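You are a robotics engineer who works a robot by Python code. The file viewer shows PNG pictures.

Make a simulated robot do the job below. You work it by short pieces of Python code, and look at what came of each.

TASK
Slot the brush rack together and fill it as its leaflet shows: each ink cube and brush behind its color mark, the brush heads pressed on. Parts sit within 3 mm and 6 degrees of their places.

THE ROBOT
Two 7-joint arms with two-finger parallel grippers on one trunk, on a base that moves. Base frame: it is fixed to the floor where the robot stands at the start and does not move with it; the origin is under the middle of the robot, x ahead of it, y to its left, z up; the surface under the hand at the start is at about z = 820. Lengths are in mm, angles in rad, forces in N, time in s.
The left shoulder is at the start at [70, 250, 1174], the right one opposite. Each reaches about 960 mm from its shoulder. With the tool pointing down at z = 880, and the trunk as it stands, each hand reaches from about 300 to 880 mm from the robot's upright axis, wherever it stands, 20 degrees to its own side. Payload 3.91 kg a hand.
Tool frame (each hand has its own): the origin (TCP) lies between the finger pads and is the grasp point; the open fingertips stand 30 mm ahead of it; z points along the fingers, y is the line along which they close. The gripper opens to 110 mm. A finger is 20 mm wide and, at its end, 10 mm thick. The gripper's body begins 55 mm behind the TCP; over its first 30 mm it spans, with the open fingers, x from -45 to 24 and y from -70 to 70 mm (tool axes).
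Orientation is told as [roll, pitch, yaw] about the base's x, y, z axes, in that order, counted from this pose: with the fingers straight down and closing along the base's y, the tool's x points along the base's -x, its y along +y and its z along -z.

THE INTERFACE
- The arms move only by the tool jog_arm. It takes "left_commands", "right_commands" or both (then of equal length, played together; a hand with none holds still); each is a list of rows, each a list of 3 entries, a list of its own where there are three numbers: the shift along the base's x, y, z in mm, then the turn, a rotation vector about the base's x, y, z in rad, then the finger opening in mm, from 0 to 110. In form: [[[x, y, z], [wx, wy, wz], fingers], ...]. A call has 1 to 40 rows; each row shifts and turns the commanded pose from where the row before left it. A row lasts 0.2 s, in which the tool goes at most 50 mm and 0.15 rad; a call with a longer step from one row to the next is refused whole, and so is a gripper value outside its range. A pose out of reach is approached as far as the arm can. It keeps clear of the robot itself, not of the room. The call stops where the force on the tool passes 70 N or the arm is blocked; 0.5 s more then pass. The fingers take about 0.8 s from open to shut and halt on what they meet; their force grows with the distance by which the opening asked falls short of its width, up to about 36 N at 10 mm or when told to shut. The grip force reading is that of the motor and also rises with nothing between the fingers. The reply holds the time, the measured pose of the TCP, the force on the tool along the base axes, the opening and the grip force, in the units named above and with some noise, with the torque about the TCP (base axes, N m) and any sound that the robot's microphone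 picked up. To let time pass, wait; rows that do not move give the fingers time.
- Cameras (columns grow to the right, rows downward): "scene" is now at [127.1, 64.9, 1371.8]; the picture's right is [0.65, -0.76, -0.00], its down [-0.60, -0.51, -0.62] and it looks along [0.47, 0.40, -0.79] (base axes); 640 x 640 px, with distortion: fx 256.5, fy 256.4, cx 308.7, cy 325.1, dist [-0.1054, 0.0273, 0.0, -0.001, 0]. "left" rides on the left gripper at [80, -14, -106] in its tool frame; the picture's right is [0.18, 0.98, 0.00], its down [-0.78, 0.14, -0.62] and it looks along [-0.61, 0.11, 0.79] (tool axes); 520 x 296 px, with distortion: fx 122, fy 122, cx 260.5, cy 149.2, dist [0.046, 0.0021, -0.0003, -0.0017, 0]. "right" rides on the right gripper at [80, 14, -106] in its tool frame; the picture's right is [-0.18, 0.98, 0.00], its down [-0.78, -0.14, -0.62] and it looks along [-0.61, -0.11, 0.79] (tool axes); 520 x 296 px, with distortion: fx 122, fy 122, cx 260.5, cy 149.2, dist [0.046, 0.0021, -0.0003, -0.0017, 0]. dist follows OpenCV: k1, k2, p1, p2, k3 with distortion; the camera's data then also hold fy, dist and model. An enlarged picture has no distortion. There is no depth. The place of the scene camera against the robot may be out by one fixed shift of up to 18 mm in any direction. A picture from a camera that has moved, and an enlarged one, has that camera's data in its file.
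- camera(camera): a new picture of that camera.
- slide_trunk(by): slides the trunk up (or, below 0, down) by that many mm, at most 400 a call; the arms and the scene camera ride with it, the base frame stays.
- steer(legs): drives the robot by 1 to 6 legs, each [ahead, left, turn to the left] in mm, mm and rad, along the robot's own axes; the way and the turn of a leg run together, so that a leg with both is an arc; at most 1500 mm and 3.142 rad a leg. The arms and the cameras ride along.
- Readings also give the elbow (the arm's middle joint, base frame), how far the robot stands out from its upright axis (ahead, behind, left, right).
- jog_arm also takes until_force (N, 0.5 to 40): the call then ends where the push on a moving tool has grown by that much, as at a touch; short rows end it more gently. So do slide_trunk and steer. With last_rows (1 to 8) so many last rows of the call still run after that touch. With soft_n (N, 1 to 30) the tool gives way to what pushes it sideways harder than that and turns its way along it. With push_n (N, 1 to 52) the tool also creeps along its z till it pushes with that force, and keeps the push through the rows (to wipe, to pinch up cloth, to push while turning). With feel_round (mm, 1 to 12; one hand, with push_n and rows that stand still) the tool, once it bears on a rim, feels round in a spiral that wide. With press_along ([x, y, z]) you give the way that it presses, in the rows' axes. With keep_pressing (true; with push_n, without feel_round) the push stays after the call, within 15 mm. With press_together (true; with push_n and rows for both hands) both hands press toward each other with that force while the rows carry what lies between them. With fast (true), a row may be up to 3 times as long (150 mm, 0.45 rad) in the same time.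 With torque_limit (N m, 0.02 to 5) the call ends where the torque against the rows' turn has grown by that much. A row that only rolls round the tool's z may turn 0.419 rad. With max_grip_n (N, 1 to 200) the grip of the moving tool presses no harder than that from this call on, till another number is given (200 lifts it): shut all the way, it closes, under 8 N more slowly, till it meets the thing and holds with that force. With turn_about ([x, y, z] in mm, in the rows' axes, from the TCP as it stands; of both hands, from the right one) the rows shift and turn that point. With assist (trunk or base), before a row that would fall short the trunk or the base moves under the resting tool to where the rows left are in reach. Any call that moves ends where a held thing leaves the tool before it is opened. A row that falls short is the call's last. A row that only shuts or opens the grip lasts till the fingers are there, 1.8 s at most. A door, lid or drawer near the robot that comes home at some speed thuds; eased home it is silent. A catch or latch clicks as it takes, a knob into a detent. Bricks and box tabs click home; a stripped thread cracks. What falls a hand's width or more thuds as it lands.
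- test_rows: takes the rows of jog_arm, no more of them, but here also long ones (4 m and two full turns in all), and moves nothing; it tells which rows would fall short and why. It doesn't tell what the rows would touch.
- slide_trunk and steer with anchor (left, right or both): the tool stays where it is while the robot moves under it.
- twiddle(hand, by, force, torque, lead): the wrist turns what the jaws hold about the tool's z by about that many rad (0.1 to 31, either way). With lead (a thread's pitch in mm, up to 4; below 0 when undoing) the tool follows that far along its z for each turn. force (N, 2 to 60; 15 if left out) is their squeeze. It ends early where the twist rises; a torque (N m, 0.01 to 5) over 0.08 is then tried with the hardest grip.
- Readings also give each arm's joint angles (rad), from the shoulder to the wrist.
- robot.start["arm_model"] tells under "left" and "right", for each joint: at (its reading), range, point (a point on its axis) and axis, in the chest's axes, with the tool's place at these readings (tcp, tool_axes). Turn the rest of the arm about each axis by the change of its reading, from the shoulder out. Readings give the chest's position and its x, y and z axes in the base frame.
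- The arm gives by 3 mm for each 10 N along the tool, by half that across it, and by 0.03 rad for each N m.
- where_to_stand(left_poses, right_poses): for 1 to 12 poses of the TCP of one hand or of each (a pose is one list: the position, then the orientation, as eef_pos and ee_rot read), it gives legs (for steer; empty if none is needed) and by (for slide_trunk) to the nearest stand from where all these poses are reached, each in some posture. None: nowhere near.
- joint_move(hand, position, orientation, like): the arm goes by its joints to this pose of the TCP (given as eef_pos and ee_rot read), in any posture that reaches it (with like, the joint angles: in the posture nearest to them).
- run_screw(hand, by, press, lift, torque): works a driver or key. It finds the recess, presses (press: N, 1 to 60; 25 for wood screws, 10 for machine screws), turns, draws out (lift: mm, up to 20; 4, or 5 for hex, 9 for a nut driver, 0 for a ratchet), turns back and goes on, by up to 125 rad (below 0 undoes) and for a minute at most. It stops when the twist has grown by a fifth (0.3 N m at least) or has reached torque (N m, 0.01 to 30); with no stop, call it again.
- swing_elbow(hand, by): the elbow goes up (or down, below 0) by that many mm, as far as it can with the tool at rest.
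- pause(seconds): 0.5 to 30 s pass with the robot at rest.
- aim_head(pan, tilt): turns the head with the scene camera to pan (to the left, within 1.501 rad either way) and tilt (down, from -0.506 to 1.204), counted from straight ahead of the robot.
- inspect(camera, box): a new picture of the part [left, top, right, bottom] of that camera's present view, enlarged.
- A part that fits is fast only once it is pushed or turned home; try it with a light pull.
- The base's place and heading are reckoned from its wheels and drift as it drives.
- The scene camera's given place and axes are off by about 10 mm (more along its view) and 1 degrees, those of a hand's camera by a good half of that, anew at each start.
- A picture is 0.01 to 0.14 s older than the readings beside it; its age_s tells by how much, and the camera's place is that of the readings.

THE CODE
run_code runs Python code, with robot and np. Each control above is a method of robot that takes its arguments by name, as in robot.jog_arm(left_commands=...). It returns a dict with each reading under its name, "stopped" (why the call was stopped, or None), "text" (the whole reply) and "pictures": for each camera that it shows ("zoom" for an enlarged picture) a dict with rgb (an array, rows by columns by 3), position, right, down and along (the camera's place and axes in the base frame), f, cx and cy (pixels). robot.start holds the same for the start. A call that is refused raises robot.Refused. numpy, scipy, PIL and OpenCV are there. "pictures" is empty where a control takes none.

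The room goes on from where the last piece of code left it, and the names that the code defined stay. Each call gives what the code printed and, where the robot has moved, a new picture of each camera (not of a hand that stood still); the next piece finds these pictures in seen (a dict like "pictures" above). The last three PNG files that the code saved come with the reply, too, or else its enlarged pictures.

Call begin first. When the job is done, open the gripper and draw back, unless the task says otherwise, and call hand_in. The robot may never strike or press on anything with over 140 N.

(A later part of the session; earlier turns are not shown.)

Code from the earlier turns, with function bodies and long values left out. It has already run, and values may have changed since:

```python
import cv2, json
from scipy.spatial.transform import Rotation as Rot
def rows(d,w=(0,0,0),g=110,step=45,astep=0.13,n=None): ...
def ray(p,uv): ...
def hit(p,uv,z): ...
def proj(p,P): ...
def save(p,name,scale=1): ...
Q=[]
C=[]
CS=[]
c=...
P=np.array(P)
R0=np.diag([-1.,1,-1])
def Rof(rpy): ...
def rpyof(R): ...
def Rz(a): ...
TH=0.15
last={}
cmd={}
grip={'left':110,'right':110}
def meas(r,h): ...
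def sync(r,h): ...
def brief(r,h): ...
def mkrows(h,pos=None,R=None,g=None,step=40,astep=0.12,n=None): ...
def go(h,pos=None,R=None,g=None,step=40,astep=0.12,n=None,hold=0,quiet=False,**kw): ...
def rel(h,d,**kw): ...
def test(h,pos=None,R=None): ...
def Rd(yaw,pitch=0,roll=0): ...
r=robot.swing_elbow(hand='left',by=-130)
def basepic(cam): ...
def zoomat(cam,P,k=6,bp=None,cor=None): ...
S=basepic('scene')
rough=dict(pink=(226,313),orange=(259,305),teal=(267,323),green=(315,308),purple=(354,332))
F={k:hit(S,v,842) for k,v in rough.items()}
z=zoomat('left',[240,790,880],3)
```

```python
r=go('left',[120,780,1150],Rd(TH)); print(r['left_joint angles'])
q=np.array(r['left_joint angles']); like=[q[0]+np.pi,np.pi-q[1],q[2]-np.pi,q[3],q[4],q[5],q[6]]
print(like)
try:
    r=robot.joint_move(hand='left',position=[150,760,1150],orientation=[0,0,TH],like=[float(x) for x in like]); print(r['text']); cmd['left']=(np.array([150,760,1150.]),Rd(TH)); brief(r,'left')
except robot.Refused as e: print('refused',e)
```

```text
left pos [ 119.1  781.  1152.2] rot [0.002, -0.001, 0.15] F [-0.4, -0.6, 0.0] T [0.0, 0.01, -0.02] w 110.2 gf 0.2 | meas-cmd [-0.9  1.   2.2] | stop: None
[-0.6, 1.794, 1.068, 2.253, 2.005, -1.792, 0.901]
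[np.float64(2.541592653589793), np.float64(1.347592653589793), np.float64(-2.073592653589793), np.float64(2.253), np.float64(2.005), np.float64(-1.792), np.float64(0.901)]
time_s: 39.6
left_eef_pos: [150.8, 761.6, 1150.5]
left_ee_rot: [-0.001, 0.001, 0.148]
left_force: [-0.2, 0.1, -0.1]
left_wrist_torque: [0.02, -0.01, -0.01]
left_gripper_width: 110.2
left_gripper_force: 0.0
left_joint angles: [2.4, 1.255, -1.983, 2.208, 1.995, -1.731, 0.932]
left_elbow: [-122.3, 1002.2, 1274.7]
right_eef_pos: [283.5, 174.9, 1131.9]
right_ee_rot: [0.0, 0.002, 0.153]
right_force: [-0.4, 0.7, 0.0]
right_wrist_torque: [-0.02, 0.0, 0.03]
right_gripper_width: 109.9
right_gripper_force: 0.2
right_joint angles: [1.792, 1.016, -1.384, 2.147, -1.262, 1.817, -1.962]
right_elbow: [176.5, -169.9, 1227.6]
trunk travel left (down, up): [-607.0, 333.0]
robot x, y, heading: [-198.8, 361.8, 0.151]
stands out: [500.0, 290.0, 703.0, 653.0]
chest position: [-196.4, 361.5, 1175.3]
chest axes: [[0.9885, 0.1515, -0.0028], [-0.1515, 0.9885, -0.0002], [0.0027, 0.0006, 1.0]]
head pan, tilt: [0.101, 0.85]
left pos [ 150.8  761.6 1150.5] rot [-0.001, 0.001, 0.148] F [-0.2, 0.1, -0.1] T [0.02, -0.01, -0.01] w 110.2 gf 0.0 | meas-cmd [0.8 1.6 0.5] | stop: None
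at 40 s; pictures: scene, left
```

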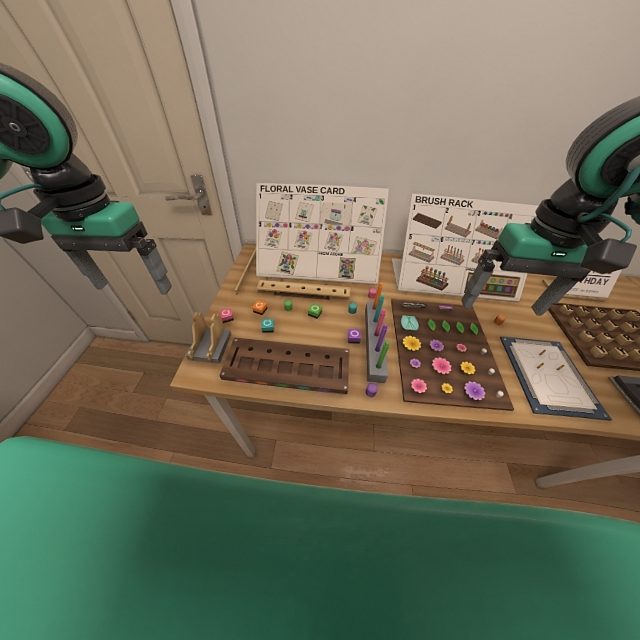

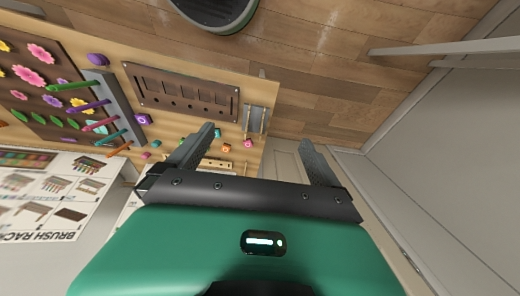

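```python
def ortho(p,C,half=(25,25),res=0.2,ang=None,axes=None):
    # image: up = +u(ahead), right = -v
    ang=TH if ang is None else ang
    if axes is None:
        ex=np.array([np.sin(ang),-np.cos(ang),0]); ey=-np.array([np.cos(ang),np.sin(ang),0])
    else: ex,ey=axes
    nx,ny=int(round(2*half[0]/res))+1,int(round(2*half[1]/res))+1
    xs=(np.arange(nx)-(nx-1)/2)*res; ys=(np.arange(ny)-(ny-1)/2)*res
    X,Y=np.meshgrid(xs,ys)
    P=np.array(C)+X[...,None]*ex+Y[...,None]*ey
    Pc=P-np.array(p['position'])
    zc=Pc@p['along']; x=(Pc@p['right'])/zc; y=(Pc@p['down'])/zc
    if 'dist' in p:
        k1,k2,p1,p2,k3=p['dist']; r2=x*x+y*y; f=1+k1*r2+k2*r2*r2+k3*r2**3
        x,y=x*f+2*p1*x*y+p2*(r2+2*x*x), y*f+p1*(r2+2*y*y)+2*p2*x*y
    U=x*p['f']+p['cx']; V=y*p.get('fy',p['f'])+p['cy']
    U[zc<1]=-10
    im=cv2.remap(p['rgb'],U.astype('f4'),V.astype('f4'),cv2.INTER_CUBIC,borderValue=(0,0,0))
    def to3(px,py): return np.array(C)+(px-(nx-1)/2)*res*ex+(py-(ny-1)/2)*res*ey
    return im,to3
def tile(ims,cols):
    h=max(i.shape[0] for i in ims);w=max(i.shape[1] for i in ims)
    n=(len(ims)+cols-1)//cols
    T=np.zeros((n*(h+2),cols*(w+2),3),np.uint8)
    for k,i in enumerate(ims): T[(k//cols)*(h+2):(k//cols)*(h+2)+i.shape[0],(k%cols)*(w+2):(k%cols)*(w+2)+i.shape[1]]=i
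    return T
views=[]
def collect(h,feats,cams=None):
    for cam in cams or [h]:
        bp=basepic(cam); H,W=bp['rgb'].shape[:2]
        v=dict(cam=cam,bp=bp,cmd=cmd[h],meas=meas(last['r'],h),z={},chest=np.array(last['r']['chest position']))
        for k,P in feats.items():
            u=proj(bp,P)[0]
            if 5<u[0]<W-5 and 5<u[1]<H-5 and (P-bp['position'])@bp['along']>20: v['z'][k]=zoomat(cam,P,6,bp)
        views.append(v)
collect('left',F,['scene'])
for pos,R in [([340,570,1020],Rd(TH)),([380,600,1000],Rd(TH+0.7)),([330,620,1010],Rd(TH+1.45)),([350,520,1010],Rd(TH-0.7)),([330,540,1030],Rd(TH-1.4))]:
    r=go('left',pos,R,hold=2); print(r['left_joint angles']); collect('left',F)
ims=[]
for v in views:
    for k in F:
        ims.append(ortho(v['z'][k],F[k],(28,28),0.4)[0] if k in v['z'] else np.zeros((10,10,3),np.uint8))
save(tile(ims,9),'a.png')
```

```text
left pos [ 338.2  571.  1019.8] rot [0.001, 0.001, 0.148] F [0.2, -0.3, -0.2] T [0.0, -0.02, 0.03] w 110.2 gf 0.2 | meas-cmd [-1.8  1.  -0.2] | stop: None
[1.997, 0.55, -2.014, 1.815, 1.881, -1.29, 1.134]
left pos [ 380.   599.2 1000.6] rot [0.002, 0.0, 0.85] F [0.5, 1.0, 0.1] T [0.0, -0.02, 0.0] w 110.2 gf 0.1 | meas-cmd [ 0.  -0.8  0.6] | stop: None
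[1.995, 0.522, -2.108, 1.681, 1.915, -1.236, 1.7]
left pos [ 330.3  620.1 1010.8] rot [0.004, 0.003, 1.599] F [1.2, -0.6, -0.2] T [0.0, -0.03, 0.01] w 110.2 gf 0.0 | meas-cmd [0.3 0.1 0.8] | stop: None
[2.115, 0.602, -2.21, 1.854, 1.939, -1.176, 2.48]
left pos [ 350.   519.2 1009.4] rot [-0.003, 0.004, -0.549] F [-0.2, 0.3, -0.3] T [-0.03, 0.03, -0.02] w 110.2 gf 0.1 | meas-cmd [ 0.  -0.8 -0.6] | stop: None
[1.916, 0.443, -1.937, 1.752, 1.848, -1.316, 0.515]
left pos [ 331.5  538.4 1029.8] rot [0.0, 0.004, -1.251] F [0.7, 0.1, 0.7] T [-0.02, -0.01, -0.02] w 110.2 gf 0.1 | meas-cmd [ 1.5 -1.6 -0.2] | stop: None
[1.922, 0.522, -1.874, 1.826, 1.834, -1.382, -0.171]
at 52 s; pictures: scene, left, a.png
```

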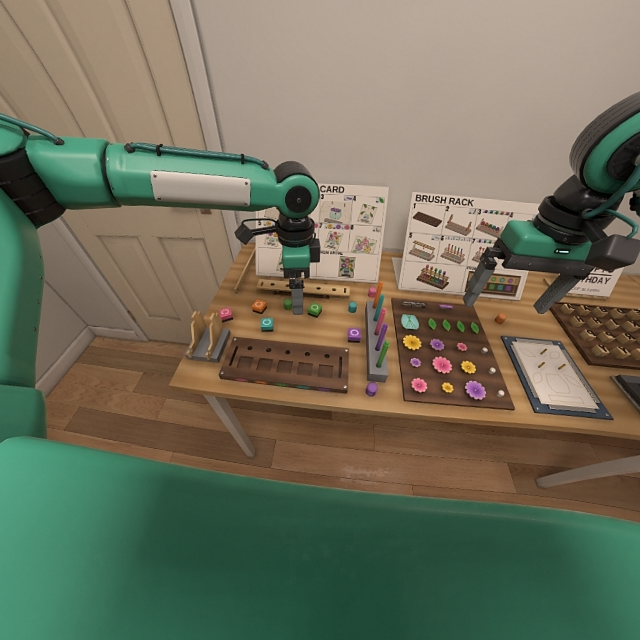

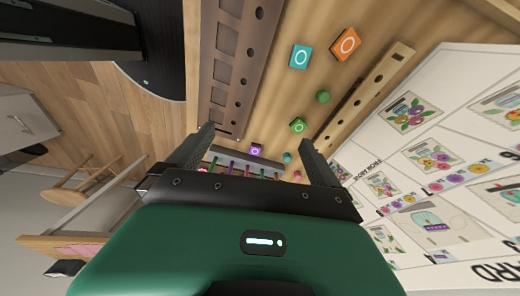

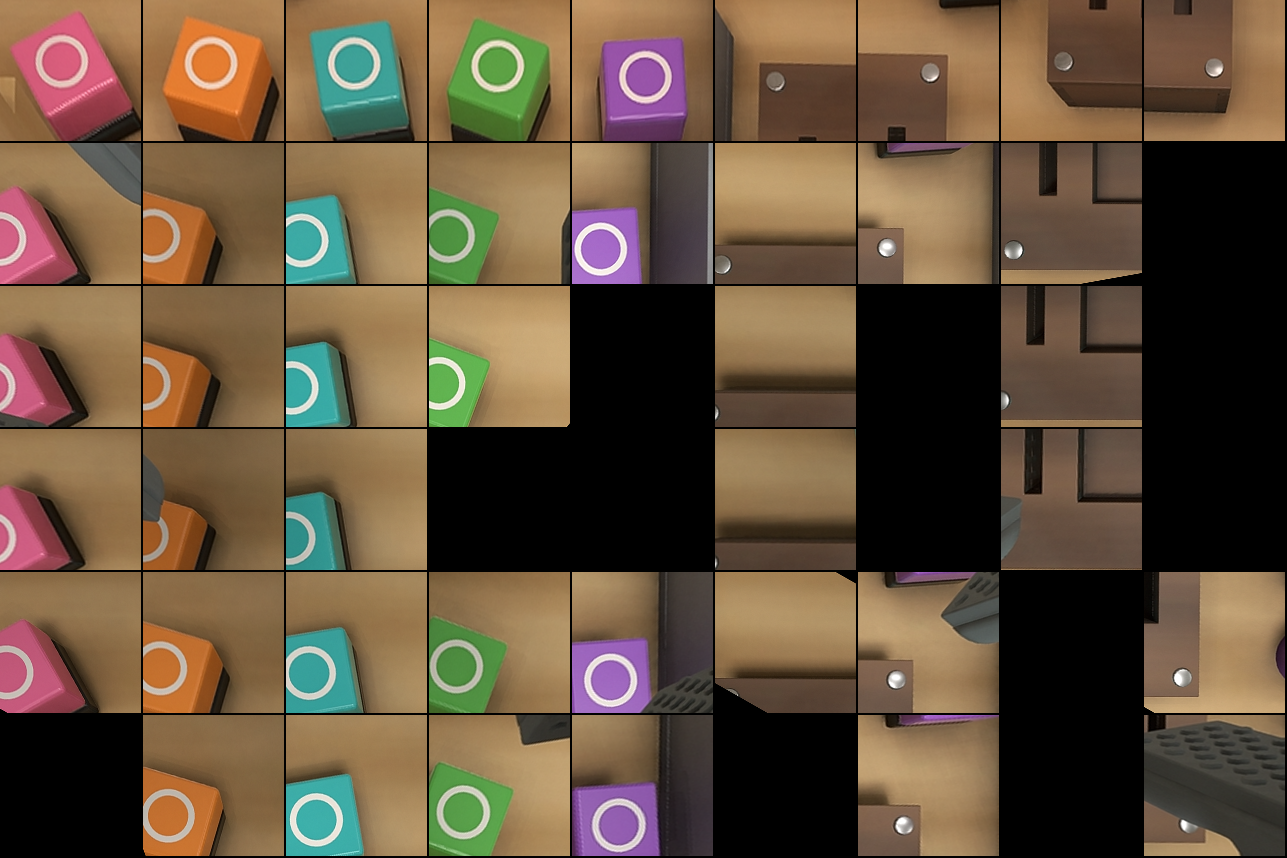

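```python
def templ(kind,res):
    n=int(13/res) if kind=='ring' else int(6/res)
    y,x=np.mgrid[-n:n+1,-n:n+1]*res; r=np.hypot(x,y)
    if kind=='ring': t=np.clip((1.15-abs(r-9.3))/0.5+0.5,0,1)
    else: t=np.clip((3.7-r)/0.5+0.5,0,1)
    return t.astype('f4'),n
def subpix(m):
    _,s,_,(x,y)=cv2.minMaxLoc(m)
    if 0<x<m.shape[1]-1 and 0<y<m.shape[0]-1:
        dx=(m[y,x-1]-m[y,x+1])/(2*(m[y,x-1]-2*m[y,x]+m[y,x+1])); dy=(m[y-1,x]-m[y+1,x])/(2*(m[y-1,x]-2*m[y,x]+m[y+1,x]))
        return x+dx,y+dy,s
    return x,y,0
def detect(p,C,kind,half=30,res=0.25):
    im,to3=ortho(p,C,(half,half),res)
    g=im.min(axis=2).astype('f4')
    if kind=='screw':
        g=im[...,2].astype('f4'); m=np.median(g); g=np.clip(g,0,m+45)
    t,n=templ(kind,res)
    x,y,s=subpix(cv2.matchTemplate(g,t,cv2.TM_CCOEFF_NORMED))
    P=to3(x+n,y+n)
    crop=ortho(p,P,(14,14),0.25)[0].copy(); cv2.circle(crop,(56,56),1,(255,0,0),-1)
    return P,s,crop
def kindof(k): return 'screw' if k[0]=='s' else 'ring'
def detect_all(vs,F,half=30,cor=None):
    ims=[]
    for v in vs:
        v['obs']={}
        for k in F:
            c=np.zeros((10,10,3),np.uint8)
            if k in v['z']:
                z=v['z'][k]; zz=cor(z) if cor else z
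                P,s,c=detect(zz,F[k],kindof(k),half)
                ok=s>(0.75 if kindof(k)=='ring' else 0.8)
                if ok:
                    uv=proj(zz,P)[0]; v['obs'][k]=np.array([(uv[0]-z['cx'])/z['f'],(uv[1]-z['cy'])/z['f']]); v.setdefault('P',{})[k]=P
                cv2.putText(c,'%.2f'%s,(2,12),0,0.45,(0,255,0) if ok else (255,0,0),1)
            ims.append(c)
    return tile(ims,len(F))
F0=dict(F)
detect_all(views[:1],F0)
F={k:F0[k]+Rz(TH)@np.array([-12,21,0]) for k in F0}
save(detect_all(views[1:],F,32),'a.png')
for k in F: print(k,[v['P'][k][:2] for v in views if k in v['obs']])
```

```text
pink [array([389.95, 759.03]), array([372.55, 781.76]), array([370.2 , 785.75]), array([366.59, 784.88]), array([371.25, 778.52])]
orange [array([444.35, 674.83]), array([429.18, 695.95]), array([426.7 , 699.48]), array([423.01, 699.57]), array([428.23, 692.98]), array([426.93, 689.59])]
teal [array([382.84, 626.19]), array([366.32, 644.96]), array([363.97, 648.62]), array([360.9 , 649.33]), array([365.35, 641.76]), array([364.26, 638.66])]
green [array([472.34, 510.24]), array([458.78, 528.17]), array([456.48, 531.6 ]), array([458.66, 524.89]), array([457.96, 522.  ])]
purple [array([405.97, 384.15]), array([391.83, 400.06]), array([391.58, 396.01]), array([391.28, 392.68])]
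sFL [array([307.72, 689.28]), array([288.51, 708.28]), array([285.64, 712.73]), array([282.93, 712.87])]
sFR [array([346.33, 396.41]), array([330.95, 411.32]), array([330.27, 407.42]), array([329.68, 404.35])]
sNL [array([204.92, 676.02]), array([183.75, 693.05]), array([179.97, 697.97])]
sNR [array([243.63, 382.67]), array([226.36, 392.82])]
at 52 s; pictures: a.png
```

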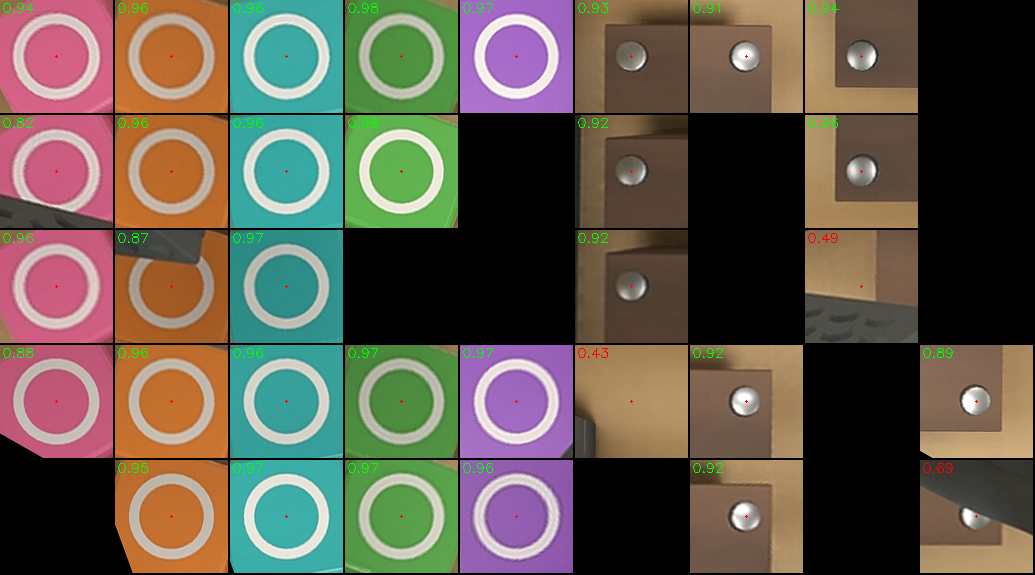

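```python
F={k:np.mean([v['P'][k] for v in views[1:] if k in v['obs']],axis=0) for k in F}
n0=len(views)
for pos,R in [([300,540,1030],Rd(TH-0.3,0.4)),([270,560,1020],Rd(TH,0.55)),([300,600,1010],Rd(TH,0.2,0.35)),([300,520,1020],Rd(TH,0.2,-0.35)),([330,560,1080],Rd(TH,-0.25)),([300,570,960],Rd(TH,0.15)),([330,590,940],Rd(TH+0.3)),([370,600,940],Rd(TH-0.3)),([330,600,1000],Rd(TH+1.0,0.3)),([300,560,1000],Rd(TH))]:
    r=go('left',pos,R,hold=2); collect('left',F)
save(detect_all(views[n0:],F,25),'a.png')
```

```text
left pos [ 301.8  538.1 1030.5] rot [0.006, 0.4, -0.147] F [0.5, -0.3, 0.5] T [-0.01, 0.01, -0.01] w 110.2 gf 0.1 | meas-cmd [ 1.8 -1.9  0.5] | stop: None
left pos [ 269.9  558.3 1018.8] rot [0.001, 0.547, 0.152] F [0.0, 1.2, 0.5] T [0.02, -0.02, -0.01] w 110.2 gf 0.0 | meas-cmd [-0.1 -1.7 -1.2] | stop: None
left pos [ 300.9  598.5 1012.2] rot [0.353, 0.201, 0.148] F [-0.5, -0.4, -0.4] T [-0.01, -0.02, 0.01] w 110.2 gf 0.1 | meas-cmd [ 0.9 -1.5  2.2] | stop: None
left pos [ 303.1  520.4 1021.7] rot [-0.348, 0.205, 0.152] F [-0.4, -0.6, 0.2] T [0.0, -0.02, 0.02] w 110.2 gf 0.1 | meas-cmd [3.1 0.4 1.7] | stop: None
left pos [ 332.4  559.6 1080.1] rot [-0.002, -0.249, 0.153] F [0.7, 0.5, -0.3] T [0.0, 0.01, 0.03] w 110.2 gf 0.0 | meas-cmd [ 2.4 -0.4  0.1] | stop: None
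left pos [301.8 570.3 961.3] rot [0.0, 0.149, 0.152] F [-0.2, 0.4, 0.1] T [0.02, 0.01, -0.02] w 110.2 gf 0.1 | meas-cmd [1.8 0.3 1.3] | stop: None
left pos [330.5 588.8 941.3] rot [-0.001, 0.0, 0.451] F [0.5, -0.3, -0.1] T [-0.02, 0.0, -0.02] w 110.2 gf 0.0 | meas-cmd [ 0.5 -1.2  1.3] | stop: None
left pos [370.6 600.4 940.8] rot [0.003, 0.006, -0.15] F [0.2, 0.0, -0.4] T [-0.01, 0.01, 0.0] w 110.2 gf 0.0 | meas-cmd [0.6 0.4 0.8] | stop: None
left pos [ 332.   600.1 1000. ] rot [0.004, 0.3, 1.154] F [0.8, -0.5, -0.4] T [-0.01, 0.0, -0.03] w 110.2 gf 0.1 | meas-cmd [2.  0.1 0. ] | stop: None
left pos [ 302.4  559.5 1000.6] rot [-0.001, 0.0, 0.148] F [-0.7, 0.1, 1.0] T [0.03, 0.02, 0.0] w 110.2 gf 0.0 | meas-cmd [ 2.4 -0.5  0.6] | stop: None
at 71 s; pictures: scene, left, a.png
```

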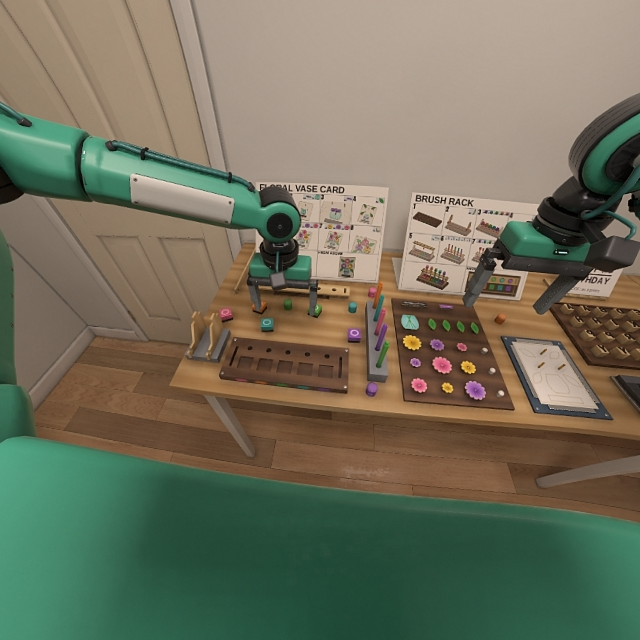

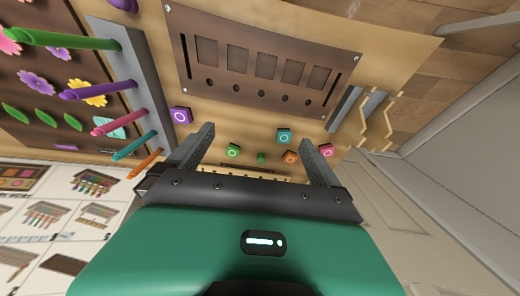

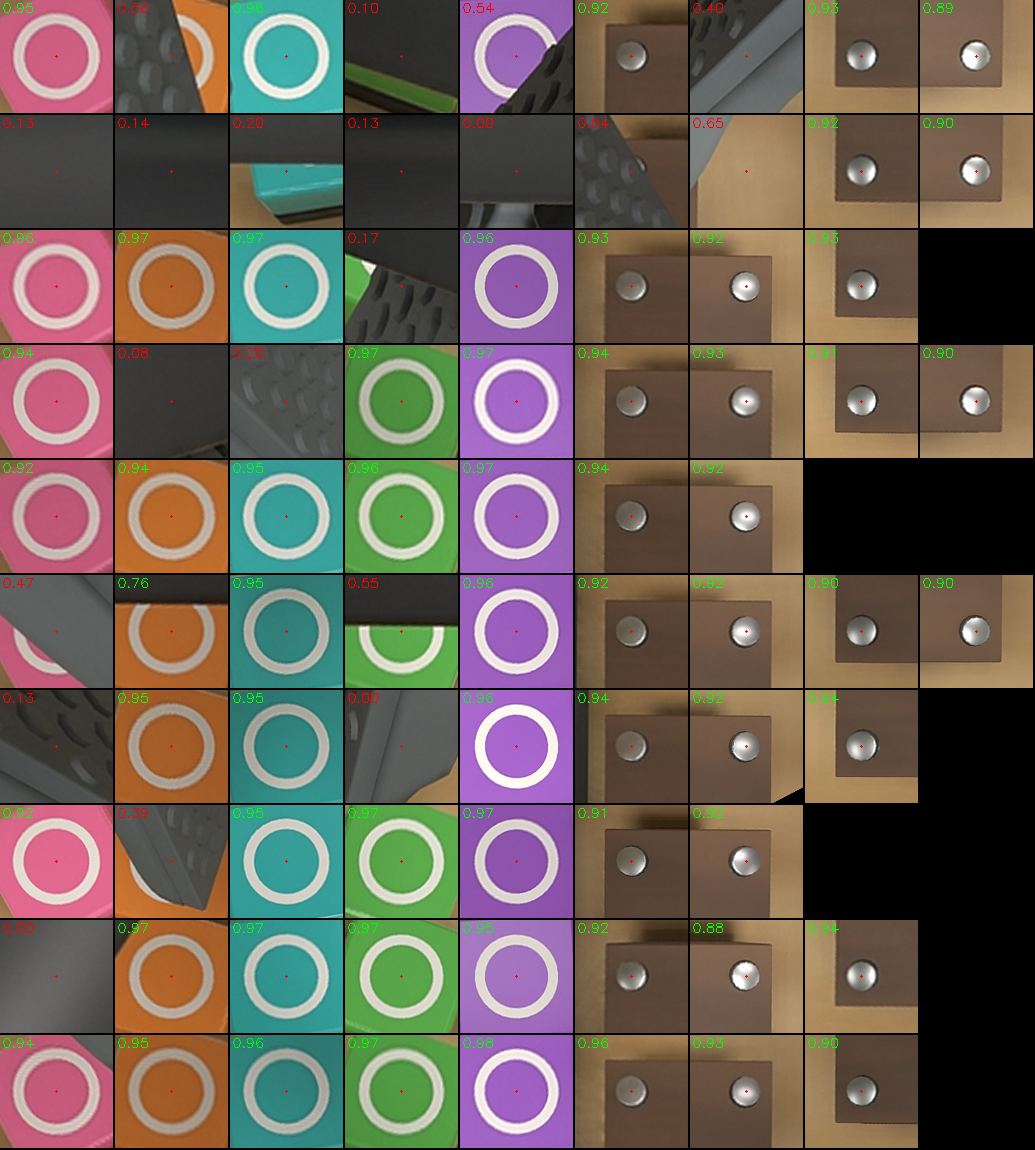

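```python
from scipy.optimize import least_squares
def camR(p): 
    M=np.c_[p['right'],p['down'],p['along']]; u,_,vt=np.linalg.svd(M); return u@vt
def ex(w): return Rot.from_rotvec(w).as_matrix()
def lg(R): return Rot.from_matrix(R).as_rotvec()
# nominal mount
def nominal(vs):
    t=np.mean([v['meas'][1].T@(v['bp']['position']-v['meas'][0]) for v in vs],axis=0)
    R=Rot.from_matrix([v['meas'][1].T@camR(v['bp']) for v in vs]).mean().as_matrix()
    return t,R
LV=[v for v in views if v['cam']=='left']
print([v['meas'][1].T@(v['bp']['position']-v['meas'][0]) for v in LV[:6]])
tn,Rn=nominal(LV); print(tn,Rn)
keys=list(F)
def bundle(vs,tn,Rn,F,fixF=False,sm=1.0,sc=0.6):
    keys=list(F); nk=len(keys)
    def unpack(x):
        return tn+x[:3],Rn@ex(x[3:6]/1000),x[6:9],x[9:12],{k:F[k]+(0 if fixF else x[12+3*i:15+3*i]) for i,k in enumerate(keys)},x[12+3*nk:].reshape(-1,6)
    def res(x,full=False):
        t,Rm,off,offr,FF,d=unpack(x); out=[];ro=[]
        for v,dv in zip(vs,d):
            p=v['cmd'][0]+off+dv[:3]; R=ex((dv[3:]+offr)/1000)@v['cmd'][1]
            c=p+R@t; Rc=R@Rm
            for k,o in v['obs'].items():
                q=Rc.T@(FF[k]-c); e=(q[:2]/q[2]-o)*q[2]; ro.append(e); out+=list(e/(0.12 if k[0]!='s' else 0.2))
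            out+=list(dv[:3]/sc)+list(dv[3:]/2.0)
            out+=list((p-v['meas'][0])/sm)+list(lg(R@v['meas'][1].T)*1000/2.0)
        if fixF: out+=list(x[12:12+3*nk])
        return (np.array(out),np.array(ro)) if full else np.array(out)
    s=least_squares(res,np.zeros(12+3*nk+6*len(vs)),loss='soft_l1',f_scale=2)
    cov=np.linalg.inv(s.jac.T@s.jac)
    t,Rm,off,offr,FF,d=unpack(s.x)
    print('mount dt',s.x[:3],'dw mrad',s.x[3:6],'sd',np.sqrt(np.diag(cov))[:6]); print('off',off,offr,'rms',res(s.x,True)[1].std())
    print('dev from cmd sd',d.std(axis=0)); print('dev from meas sd',np.std([v['cmd'][0]+off+dv[:3]-v['meas'][0] for v,dv in zip(vs,d)],axis=0))
    return t,Rm,off,offr,FF,d
t,Rm,off,offr,FF,d=bundle(LV,tn,Rn,F,sm=1.0,sc=1.0)
print(d)
for k in FF: print(k,FF[k],Rz(-TH)@FF[k])
```

```text
[array([  79.7 ,  -15.63, -107.24]), array([  79.5 ,  -15.05, -107.23]), array([  80.1 ,  -15.33, -106.32]), array([  79.64,  -15.13, -106.94]), array([  79.77,  -14.39, -107.28]), array([  79.51,  -13.8 , -107.72])]
[  79.8   -14.74 -106.59] [[ 0.18 -0.78 -0.61]
 [ 0.98  0.14  0.11]
 [-0.   -0.62  0.79]]
mount dt [3.75 2.35 0.96] dw mrad [ 5.27 -4.61 -9.6 ] sd [0.46 0.46 0.93 1.04 1.45 1.89]
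off [ 1.02 -0.53  0.51] [0.99 1.6  0.33] rms 0.04552474594652544
dev from cmd sd [0.94 0.56 0.47 1.45 1.51 1.96]
dev from meas sd [0.54 0.56 0.63]
[[-2.27  0.81 -0.12 -0.58  0.3  -3.54]
 [-0.56  0.32  0.55  0.78 -0.05  0.02]
 [-0.54  0.37  0.23 -2.24  1.39 -1.38]
 [-0.61  0.39 -1.02 -0.29  1.44  1.96]
 [-0.27 -0.26 -0.21  2.42 -0.24 -2.16]
 [ 1.31 -1.21  0.04  2.73 -2.75  0.28]
 [-0.73 -0.51 -0.49  0.41 -1.89  1.76]
 [-0.29 -0.7   0.36  0.87  0.27 -3.61]
 [ 1.64  0.29  0.47  0.66  2.23  1.44]
 [ 0.8   0.07 -0.13 -2.3  -0.78  2.46]
 [ 0.16  0.26  0.66 -1.58 -1.58  1.24]
 [ 0.05 -0.8   0.57 -1.54 -1.12  0.49]
 [ 0.15  0.41 -0.7   0.89  2.53 -0.71]
 [-0.07 -0.22 -0.17  0.03  1.42  2.32]
 [ 1.15  0.6  -0.12 -0.18 -1.11 -1.69]]
pink [365.47 778.03 842.81] [477.63 714.68 842.81]
orange [421.88 694.04 843.16] [520.86 623.21 843.16]
teal [360.35 643.65 843.1 ] [452.49 582.57 843.1 ]
green [453.14 528.59 842.91] [527.04 454.93 842.91]
purple [387.8  400.45 843.11] [443.29 338.   843.11]
sFL [283.05 705.31 839.85] [385.27 655.09 839.85]
sFR [326.88 411.68 839.7 ] [384.73 358.21 839.7 ]
sNL [179.88 689.84 840.13] [280.95 655.21 840.13]
sNR [223.62 396.25 839.42] [280.32 358.38 839.42]
at 71 s; pictures: none, as the robot has not moved
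```

```python
MOUNT={'left':(t,Rm)}; NOM={'left':(tn,Rn)}; OFF={'left':off.copy(),'right':np.zeros(3)}
sc4=np.array([FF[k] for k in ['sFL','sFR','sNL','sNR']])
O=sc4.mean(axis=0); O[2]=0
dv_=(sc4[0]-sc4[1]+sc4[2]-sc4[3]); TH=float(np.arctan2(dv_[1],dv_[0])-np.pi/2); print(O,TH)
RT=Rz(TH)
def W(u,v=None,z=None):
    q=np.array(u,float) if v is None else np.array([u,v,z],float)
    return q@RT.T+O
def U(P): return (np.array(P,float)-O)@RT
for k in FF: print(k,U(FF[k]))
LM={k:FF[k].copy() for k in FF}
def setpose(p,c,Rc):
    q=dict(p); q['position']=np.array(c); q['right'],q['down'],q['along']=Rc[:,0],Rc[:,1],Rc[:,2]; return q
class View:
    def __init__(s,cam,lm=None,verbose=True):
        s.cam=cam; s.bp=basepic(cam); s.zs=[]
        if cam=='scene':
            Rc=camR(s.bp); s.c=s.bp['position']+Rc@SCOR[0]; s.Rc=Rc@SCOR[1]; s.sp,s.sr=1.5,3
        else:
            h=cam; t,Rm=MOUNT[h]; tn,Rn=NOM[h]
            pm,Rme=meas(last['r'],h); Rb=camR(s.bp)@Rn.T; pb=s.bp['position']-Rb@tn
            pc,Rcm=cmd[h]; pc=pc+OFF[h]
            ps=[pm,pb]; Rs=[Rme,Rb]
            if np.linalg.norm(pc-(pm+pb)/2)<3 and np.linalg.norm(lg(Rcm@Rme.T))<0.012: ps.append(pc); Rs.append(Rcm)
            p=np.mean(ps,axis=0); R=Rot.from_matrix(Rs).mean().as_matrix()
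            s.c=p+R@t; s.Rc=R@Rm; s.sp,s.sr=0.7,2
        s.obs={}
        if lm: s.refine(lm,verbose)
    def cor(s,p): return setpose(p,s.c,s.Rc)
    @property
    def pic(s): return s.cor(s.bp)
    def tool(s):
        t,Rm=MOUNT[s.cam]; R=s.Rc@Rm.T; return s.c-R@t,R
    def vis(s,P,m=4):
        H,Wd=s.bp['rgb'].shape[:2]; q=s.Rc.T@(P-s.c)
        if q[2]<10 or np.hypot(q[0],q[1])/q[2]>2.2: return False
        u=proj(s.pic,P)[0]; return m<u[0]<Wd-m and m<u[1]<H-m
    def zoom(s,P,k=6):
        z=zoomat(s.cam,P,k,s.bp,s.cor); s.zs.append(z); return s.cor(z)
    def refine(s,lm,verbose=True,half=None):
        for k in lm:
            if not s.vis(LM[k]): continue
            z=s.zoom(LM[k]); kind=kindof(k)
            P,sc,_=detect(z,LM[k],kind,half or (20 if kind=='ring' else 12))
            if sc>0.85:
                q=s.Rc.T@(P-s.c); s.obs[k]=(q[:2]/q[2],LM[k])
        c0,R0_=s.c.copy(),s.Rc.copy()
        piv=s.tool()[0] if s.cam!='scene' else c0
        def pose(x): 
            dR=ex(x[3:]/1000); return piv+x[:3]+dR@(c0-piv),dR@R0_
        def res(x):
            c,Rc=pose(x); out=list(x[:3]/s.sp)+list(x[3:]/s.sr)
            for k,(o,P) in s.obs.items():
                q=Rc.T@(P-c); out+=list((q[:2]/q[2]-o)*q[2]/0.12)
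            return np.array(out)
        so=least_squares(res,np.zeros(6)); s.c,s.Rc=pose(so.x)
        if verbose: print(s.cam,'refined with',list(s.obs),'shift',so.x,'res',np.round(np.abs(so.fun[6:]).max()*0.12,2) if s.obs else None)
    def ortho(s,C,half,res=0.25,k=6,axes=None):
        im,to3=ortho(s.pic,C,half,res,axes=axes)
        H,Wd=s.bp['rgb'].shape[:2]; ny,nx=im.shape[:2]
        done=np.zeros((ny,nx),bool); out=im.copy()
        def paint(z):
            z=s.cor(z); a,_=ortho(z,C,half,res,axes=axes); m=np.zeros_like(z['rgb']); m[3:-3,3:-3]=255
            mk=ortho(dict(z,rgb=m),C,half,res,axes=axes)[0][...,0]>250
            out[mk&~done]=a[mk&~done]; done[mk]=True
        gy,gx=np.mgrid[0:ny:max(1,ny//24),0:nx:max(1,nx//24)]
        pts=[(ny//2,nx//2)]+sorted(zip(gy.ravel(),gx.ravel()),key=lambda a:np.hypot(a[0]-ny/2,a[1]-nx/2))+[(0,nx-1),(ny-1,nx-1),(ny-1,0)]
        for z in s.zs:
            if z['f']>s.bp['f']*k*0.8: paint(z)
        n=0
        for y,x in pts:
            if not done[y,x] and s.vis(to3(x,y)) and n<30:
                s.zoom(to3(x,y),k); paint(s.zs[-1]); n+=1
        return out,to3
def grid(im,to3,step=10,idx=(1,0),fr=None,col=(255,255,255),alpha=0.25):
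    fr=fr or U
    im=im.copy(); ov=im.copy(); ny,nx=im.shape[:2]
    a=fr(to3(0,0)); bx=fr(to3(nx-1,0)); by=fr(to3(0,ny-1)); txt=[]
    for (i,b,n,vert) in [(idx[0],bx,nx,True),(idx[1],by,ny,False)]:
        lo,hi=sorted([a[i],b[i]])
        for val in np.arange(np.ceil(lo/step)*step,hi,step):
            q=int(round((val-a[i])/(b[i]-a[i])*(n-1)))
            if vert: cv2.line(ov,(q,0),(q,ny),col,1); txt.append(('%g'%val,(q+1,10)))
            else: cv2.line(ov,(0,q),(nx,q),col,1); txt.append(('%g'%val,(0,q-2)))
    im=cv2.addWeighted(ov,alpha,im,1-alpha,0)
    for s_,p_ in txt: cv2.putText(im,s_,p_,0,0.35,(255,255,0),1)
    return im
V=View('left',list(LM))
im,to3=V.ortho(W(0,0,839),(165,70),0.25,k=4)
save(grid(im,to3),'a.png'); baseim=(im,to3)
```

```text
[253.36 550.77   0.  ] 0.14803013840915757
pink [144.4  208.24 842.81]
orange [187.81 116.85 843.16]
teal [119.53  76.09 843.1 ]
green [194.33 -51.41 842.91]
purple [ 110.8  -168.51  843.11]
sFL [ 52.16 148.47 839.85]
sFR [  52.2  -148.41  839.7 ]
sNL [-52.16 148.38 840.13]
sNR [ -52.2  -148.45  839.42]
left refined with ['pink', 'orange', 'teal', 'green', 'purple', 'sFL', 'sFR', 'sNL', 'sNR'] shift [-0.06  0.67 -0.17  1.04 -0.5  -0.63] res 0.06
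at 71 s; pictures: a.png
```

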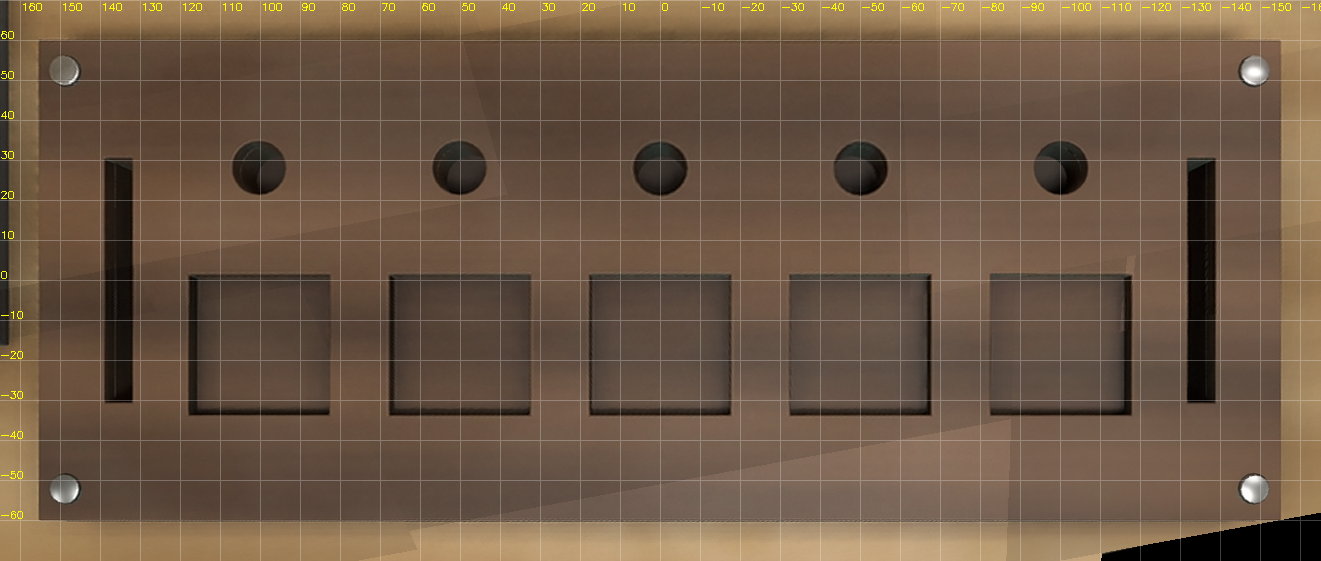

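```python
ZB=839.0
def gow(h,uvz,yaw=0,pitch=0,roll=0,**kw):
    return go(h,W(uvz)-OFF[h],Rd(TH+yaw,pitch,roll),**kw)
r=gow('left',[40,225,1020],hold=2)
Va=View('left',list(LM)); print(U(Va.c))
im,to3=Va.ortho(W(20,215,915),(50,70),0.2,k=4)
save(grid(im,to3),'a.png')
r=gow('left',[10,120,1000],yaw=1.3,hold=2)
Vb=View('left',list(LM)); print(U(Vb.c))
axU=(RT@np.array([1,0,0.]),np.array([0,0,-1.]))
im,to3=Vb.ortho(W(10,192,880),(80,65),0.2,k=4,axes=axU)
save(grid(im,to3,idx=(0,2)),'b.png')
```

```text
left pos [ 262.   778.6 1020. ] rot [-0.001, 0.0, 0.15] F [1.2, 0.5, -0.1] T [-0.04, 0.0, -0.04] w 110.2 gf 0.1 | meas-cmd [ 3.29 -1.14  0.51] | stop: None
left refined with ['pink', 'orange', 'teal', 'green', 'purple', 'sFL', 'sFR', 'sNL'] shift [-0.27  0.61  0.68 -0.16  1.95  0.51] res 0.34
[ -42.62  212.38 1125.95]
left pos [246.9 669.6 999.9] rot [-0.001, -0.005, 1.445] F [0.7, 0.3, 0.3] T [0.01, -0.04, 0.0] w 110.2 gf 0.1 | meas-cmd [ 2.37 -1.86  0.41] | stop: None
left refined with ['orange', 'teal', 'sFL', 'sNL'] shift [-0.47  0.43 -0.04  0.58  0.66 -0.75] res 0.12
[  -0.8    35.74 1105.3 ]
at 77 s; pictures: scene, left, a.png, b.png
```

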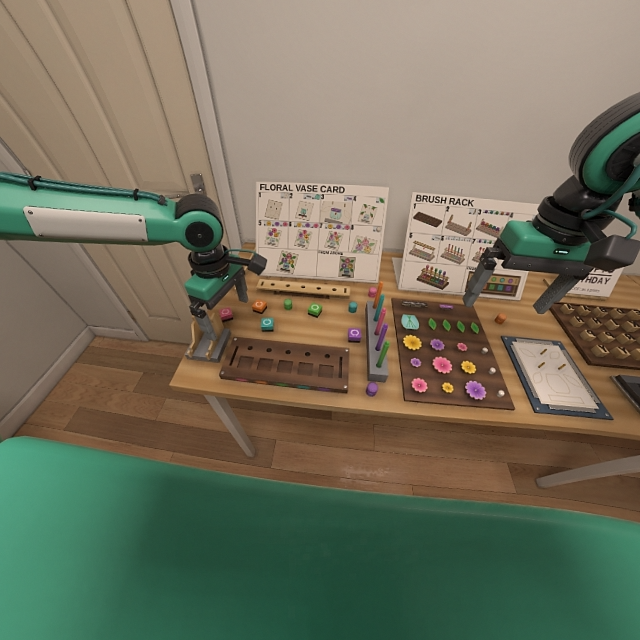

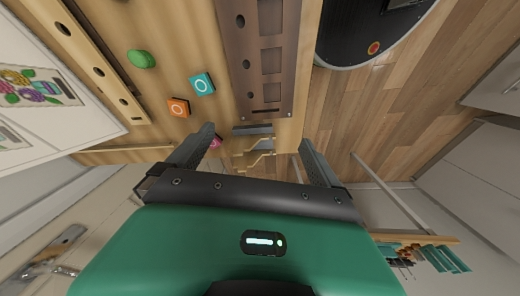

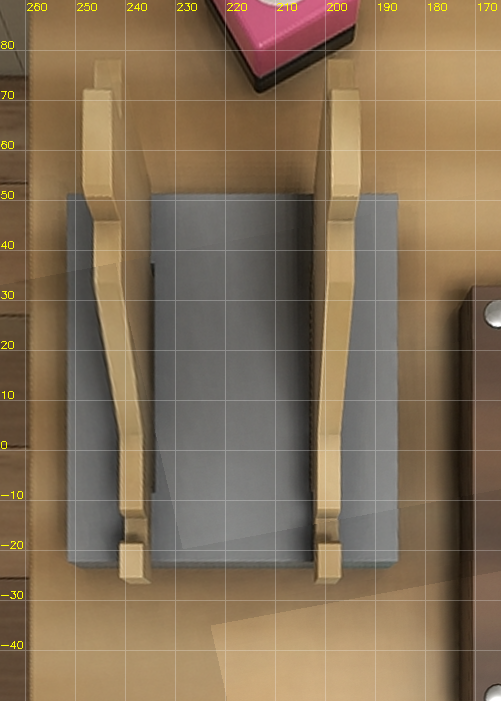

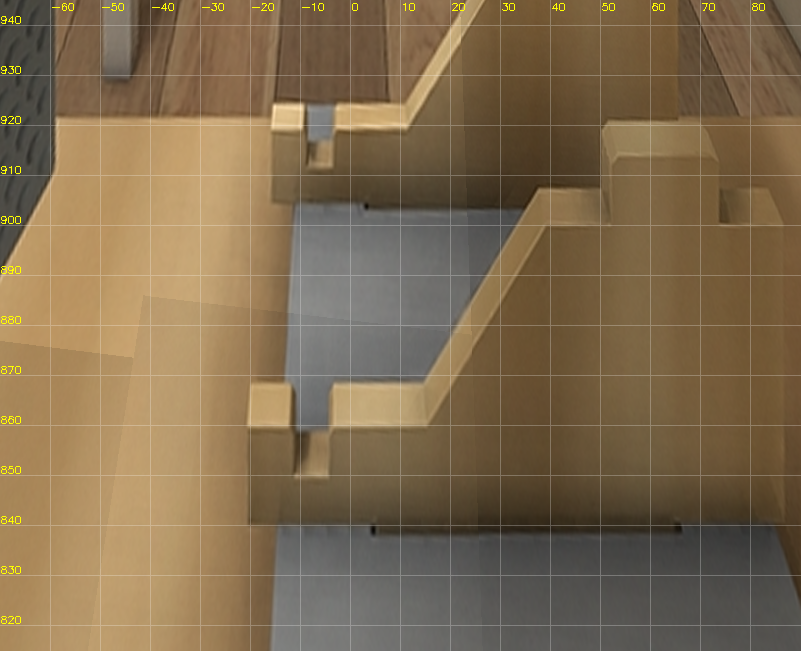

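```python
def templ(kind,res):
    n=int({'ring':13,'screw':6,'hole':9}[kind]/res)
    y,x=np.mgrid[-n:n+1,-n:n+1]*res; r=np.hypot(x,y)
    if kind=='ring': t=np.clip((1.15-abs(r-9.3))/0.5+0.5,0,1)
    elif kind=='hole': t=1-np.clip((6.7-r)/0.5+0.5,0,1)
    else: t=np.clip((3.7-r)/0.5+0.5,0,1)
    return t.astype('f4'),n
def detect(p,C,kind,half=30,res=0.25):
    if kind=='hole': half=max(half,14)
    im,to3=ortho(p,C,(half,half),res)
    g=im.min(axis=2).astype('f4')
    if kind=='screw':
        g=im[...,2].astype('f4'); m=np.median(g); g=np.clip(g,0,m+45)
    if kind=='hole':
        g=im[...,0].astype('f4'); m=np.median(g); g=np.clip(g,0.6*m,0.92*m)
    t,n=templ(kind,res)
    x,y,s=subpix(cv2.matchTemplate(g,t,cv2.TM_CCOEFF_NORMED))
    P=to3(x+n,y+n)
    crop=ortho(p,P,(14,14),0.25)[0].copy(); cv2.circle(crop,(56,56),1,(255,0,0),-1)
    return P,s,crop
def kindof(k): return {'s':'screw','h':'hole'}.get(k[0],'ring')
obsH={}
for i,v in enumerate([100,50,0,-50,-100]):
    for VV in [V,Va,Vb]:
        best=None
        for z in VV.zs:
            z=VV.cor(z); uv=proj(z,W(28,v,ZB))[0]
            if 30<uv[0]<490 and 30<uv[1]<265:
                P,s,_=detect(z,W(28,v,ZB),'hole',14); 
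                if s>0.8: best=(U(P),round(s,2))
        print(v,best)
# scene camera
SCOR=(np.zeros(3),np.eye(3))
v0=views[0]; c0=v0['bp']['position']; Rc0=camR(v0['bp'])
def res(x):
    c=c0+Rc0@x[:3]; Rc=Rc0@ex(x[3:]/1000); out=list(x[:3]/20)+list(x[3:]/20)
    for k,o in v0['obs'].items():
        q=Rc.T@(LM[k]-c); out+=list((q[:2]/q[2]-o)*q[2]/0.15)
    return np.array(out)
so=least_squares(res,np.zeros(6)); print(so.x,so.fun[6:]*0.15)
SCOR=(so.x[:3],ex(so.x[3:]/1000))
r=gow('left',[45,196.2,975],g=30,hold=2)
```

```text
100 (array([ 28.05, 100.29, 839.  ]), 1.0)
100 (array([ 28.25, 100.43, 839.  ]), 0.99)
100 None
50 (array([ 28.04,  50.18, 839.  ]), 0.99)
50 None
50 None
0 (array([ 27.95,   0.05, 839.  ]), 0.99)
0 None
0 None
-50 (array([ 27.97, -50.13, 839.  ]), 0.99)
-50 None
-50 None
-100 (array([  28.  , -100.24,  839.  ]), 0.99)
-100 (array([  28.19, -100.11,  839.  ]), 0.99)
-100 None
[-13.33  14.57 -15.67   5.23 -11.59 -12.86] [-0.19  0.17 -0.07 -0.05  0.04  0.09  0.1  -0.06  0.01 -0.05  0.04  0.01  0.06  0.01  0.11 -0.24 -0.11  0.12]
left pos [269.9 751.4 974.5] rot [0.004, 0.002, 0.15] F [-0.8, -0.2, 0.3] T [-0.03, 0.01, 0.04] w 29.9 gf 0.1 | meas-cmd [ 2.   -0.59  0.01] | stop: None
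at 79 s; pictures: scene, left
```

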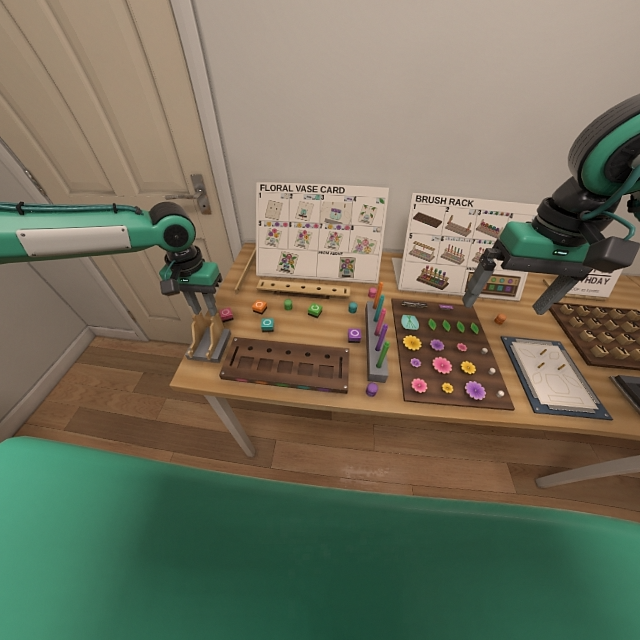

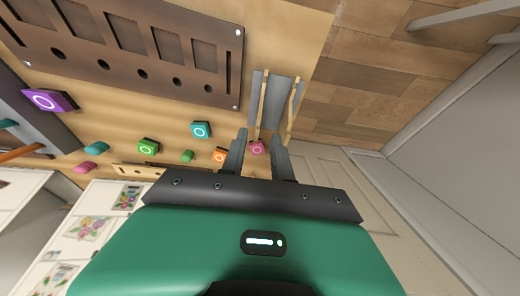

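```python
Cm=np.array([v['meas'][0] for v in LV]).mean(axis=0)
s_=1/1.0028
F2={k:Cm+(FF[k]-Cm)*s_ for k in FF}
def bundle2(vs,tn,Rn,F,sm=0.8,sc=0.8,freeF=True):
    keys=list(F); Fc=np.mean([F[k] for k in keys],axis=0)
    def unpack(x):
        RR=ex(x[15:18]/1000)
        return tn+x[:3],Rn@ex(x[3:6]/1000),x[6:9],x[9:12],{k:Fc+x[12:15]+RR@(F[k]-Fc) for k in keys},x[18:].reshape(-1,6)
    def res(x,full=False):
        t,Rm,off,offr,FF,d=unpack(x); out=[];ro=[]
        for v,dv in zip(vs,d):
            p=v['cmd'][0]+off+dv[:3]; R=ex((dv[3:]+offr)/1000)@v['cmd'][1]
            c=p+R@t; Rc=R@Rm
            for k,o in v['obs'].items():
                q=Rc.T@(FF[k]-c); e=(q[:2]/q[2]-o)*q[2]; ro.append(e); out+=list(e/0.12)
            out+=list(dv[:3]/sc)+list(dv[3:]/2.0)
            out+=list((p-v['meas'][0])/sm)+list(lg(R@v['meas'][1].T)*1000/2.0)
        if not freeF: out+=list(x[12:18]*100)
        return (np.array(out),np.array(ro)) if full else np.array(out)
    s=least_squares(res,np.zeros(18+6*len(vs)),loss='soft_l1',f_scale=2)
    cov=np.linalg.inv(s.jac.T@s.jac)
    t,Rm,off,offr,FF,d=unpack(s.x)
    print('mount dt',s.x[:3],'dw mrad',s.x[3:6],'sd',np.sqrt(np.diag(cov))[:6]); print('off',off,offr,'F',s.x[12:18],'rms',res(s.x,True)[1].std())
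    return t,Rm,off,offr,FF,d
t,Rm,off,offr,FF2,d=bundle2(LV,tn,Rn,F2)
MOUNT['left']=(t,Rm)
sc4=np.array([FF2[k] for k in ['sFL','sFR','sNL','sNR']]); Oold=O.copy()
O=sc4.mean(axis=0); O[2]=0
dv_=(sc4[0]-sc4[1]+sc4[2]-sc4[3]); TH=float(np.arctan2(dv_[1],dv_[0])-np.pi/2); RT=Rz(TH); print(O-Oold,TH)
LM={k:FF2[k].copy() for k in FF2}
for k in LM: print(k,U(LM[k]))
def toolortho(V,C,half,axes,res=0.15,k=6):
    p,R=V.tool()
    im,to3=V.ortho(p+R@np.array(C,float),half,res,k,axes=(R@np.array(axes[0],float),R@np.array(axes[1],float)))
    return im,to3,(lambda P:R.T@(P-p))
V=View('left',list(LM)); print(U(V.tool()[0]),rpyof(V.tool()[1])*1000)
im,to3,fr=toolortho(V,[10,0,0],(45,45),([0,-1,0],[0,0,1]))
save(grid(im,to3,5,idx=(1,2),fr=fr),'a.png')
```

```text
mount dt [3.66 2.44 1.01] dw mrad [ 5.08 -4.69 -9.59] sd [0.34 0.36 0.77 0.91 1.29 1.68]
off [ 1.01 -0.53  0.5 ] [0.98 1.62 0.31] F [-0.06  0.02  0.27  0.01 -0.18 -0.07] rms 0.04146281583725525
[0.14 0.08 0.  ] 0.14795608256122805
pink [144.   207.66 843.54]
orange [187.28 116.53 843.89]
teal [119.19  75.87 843.82]
green [193.78 -51.26 843.65]
purple [ 110.49 -168.04  843.83]
sFL [ 52.01 148.06 840.57]
sFR [  52.06 -147.99  840.42]
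sNL [-52.01 147.97 840.83]
sNR [ -52.06 -148.03  840.13]
left refined with ['pink', 'orange', 'teal', 'green', 'purple', 'sFL', 'sFR', 'sNL'] shift [ 0.12  0.53  0.02 -0.6   1.95 -0.07] res 0.27
[ 45.24 196.67 973.98] [  2.02   3.41 148.74]
at 79 s; pictures: a.png
```

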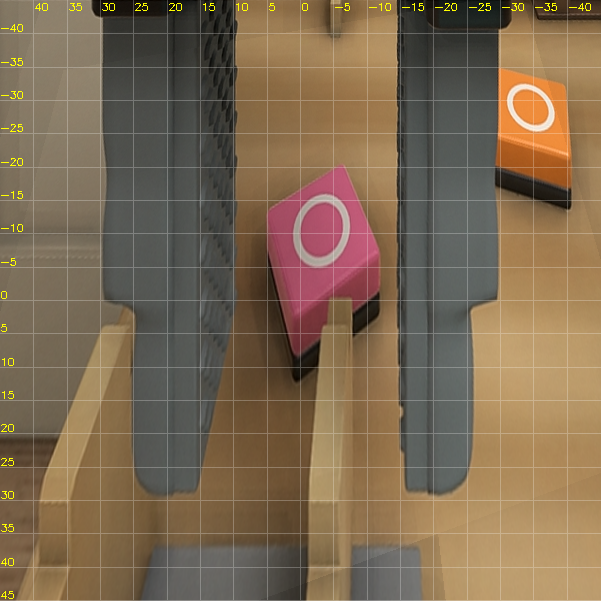

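```python
ZB=839.7
for i,v in enumerate([100,50,0,-50,-100]): LM['h%d'%i]=W(28,v,ZB)
OFF['left']=np.array([1.5,-0.5,0.3])
def status(V):
    p,R=V.tool(); e=Rot.from_matrix(RT.T@R@R0).as_euler('xyz')
    print('  tool uvz',U(p),'rpy mrad',e*1000); return U(p),e
def servo(h,uvz,yaw=0,pitch=0,roll=0,lm=None,tol=0.25,atol=0.002,it=3,Rt=None,**kw):
    Pt=W(uvz); Rt=Rd(TH+yaw,pitch,roll) if Rt is None else Rt
    for i in range(it+1):
        V=View(h,lm or list(LM),verbose=False); p,R=V.tool()
        e=Pt-p; w=lg(Rt@R.T)
        print('  servo n=%d'%len(V.obs),'err uvz',e@RT,'mrad',(w@RT)*1000)
        if (np.abs(e[:2]).max()<tol and abs(e[2])<0.8 and np.abs(w).max()<atol) or i==it: break
        assert np.linalg.norm(e)<8 and np.linalg.norm(w)<0.05
        r=go(h,cmd[h][0]+e,ex(w)@cmd[h][1],hold=2,quiet=True,**kw)
        if r['stopped']: break
    return V
r=gow('left',[45,195.8,935],g=30,hold=1)
V=servo('left',[45,195.8,935])
r=rel('left',[0,0,-50],step=15,hold=2,until_force=5)
V=servo('left',[45,195.8,885]); status(V)
im,to3=V.ortho(W(0,196,858.5),(25,35),0.1)
save(grid(im,to3,5),'a.png')
```

```text
left pos [267.9 751.6 935.4] rot [0.004, 0.002, 0.152] F [0.1, 0.6, 0.8] T [0.02, -0.02, -0.01] w 29.9 gf 0.0 | meas-cmd [ 0.26 -0.04  0.7 ] | stop: None
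  servo n=10 err uvz [ 0.05 -0.27  1.  ] mrad [-3.   -5.11 -3.41]
  servo n=10 err uvz [ 0.61  0.49 -1.14] mrad [0.85 4.52 2.33]
  servo n=11 err uvz [-0.03 -0.61  0.07] mrad [ 2.69 -6.06  2.26]
  servo n=11 err uvz [-0.92  0.4  -0.01] mrad [1.91 2.12 2.65]
left pos [269.3 750.9 885.7] rot [-0.003, -0.004, 0.146] F [0.3, -0.7, 0.1] T [0.03, 0.04, 0.03] w 29.9 gf 0.1 | meas-cmd [ 0.97 -0.45  1.07] | stop: None
  servo n=6 err uvz [ 1.05 -0.03 -0.2 ] mrad [1.34 2.41 1.61]
  servo n=6 err uvz [-0.61  0.79 -0.54] mrad [0.87 2.71 1.53]
  servo n=7 err uvz [-0.03 -0.48  1.03] mrad [ 3.    1.13 -6.66]
  servo n=7 err uvz [-0.32 -0.06  0.97] mrad [-5.79 -1.29  2.  ]
  tool uvz [ 45.32 195.86 884.03] rpy mrad [ 5.79  1.3  -1.99]
at 87 s; pictures: scene, left, a.png
```

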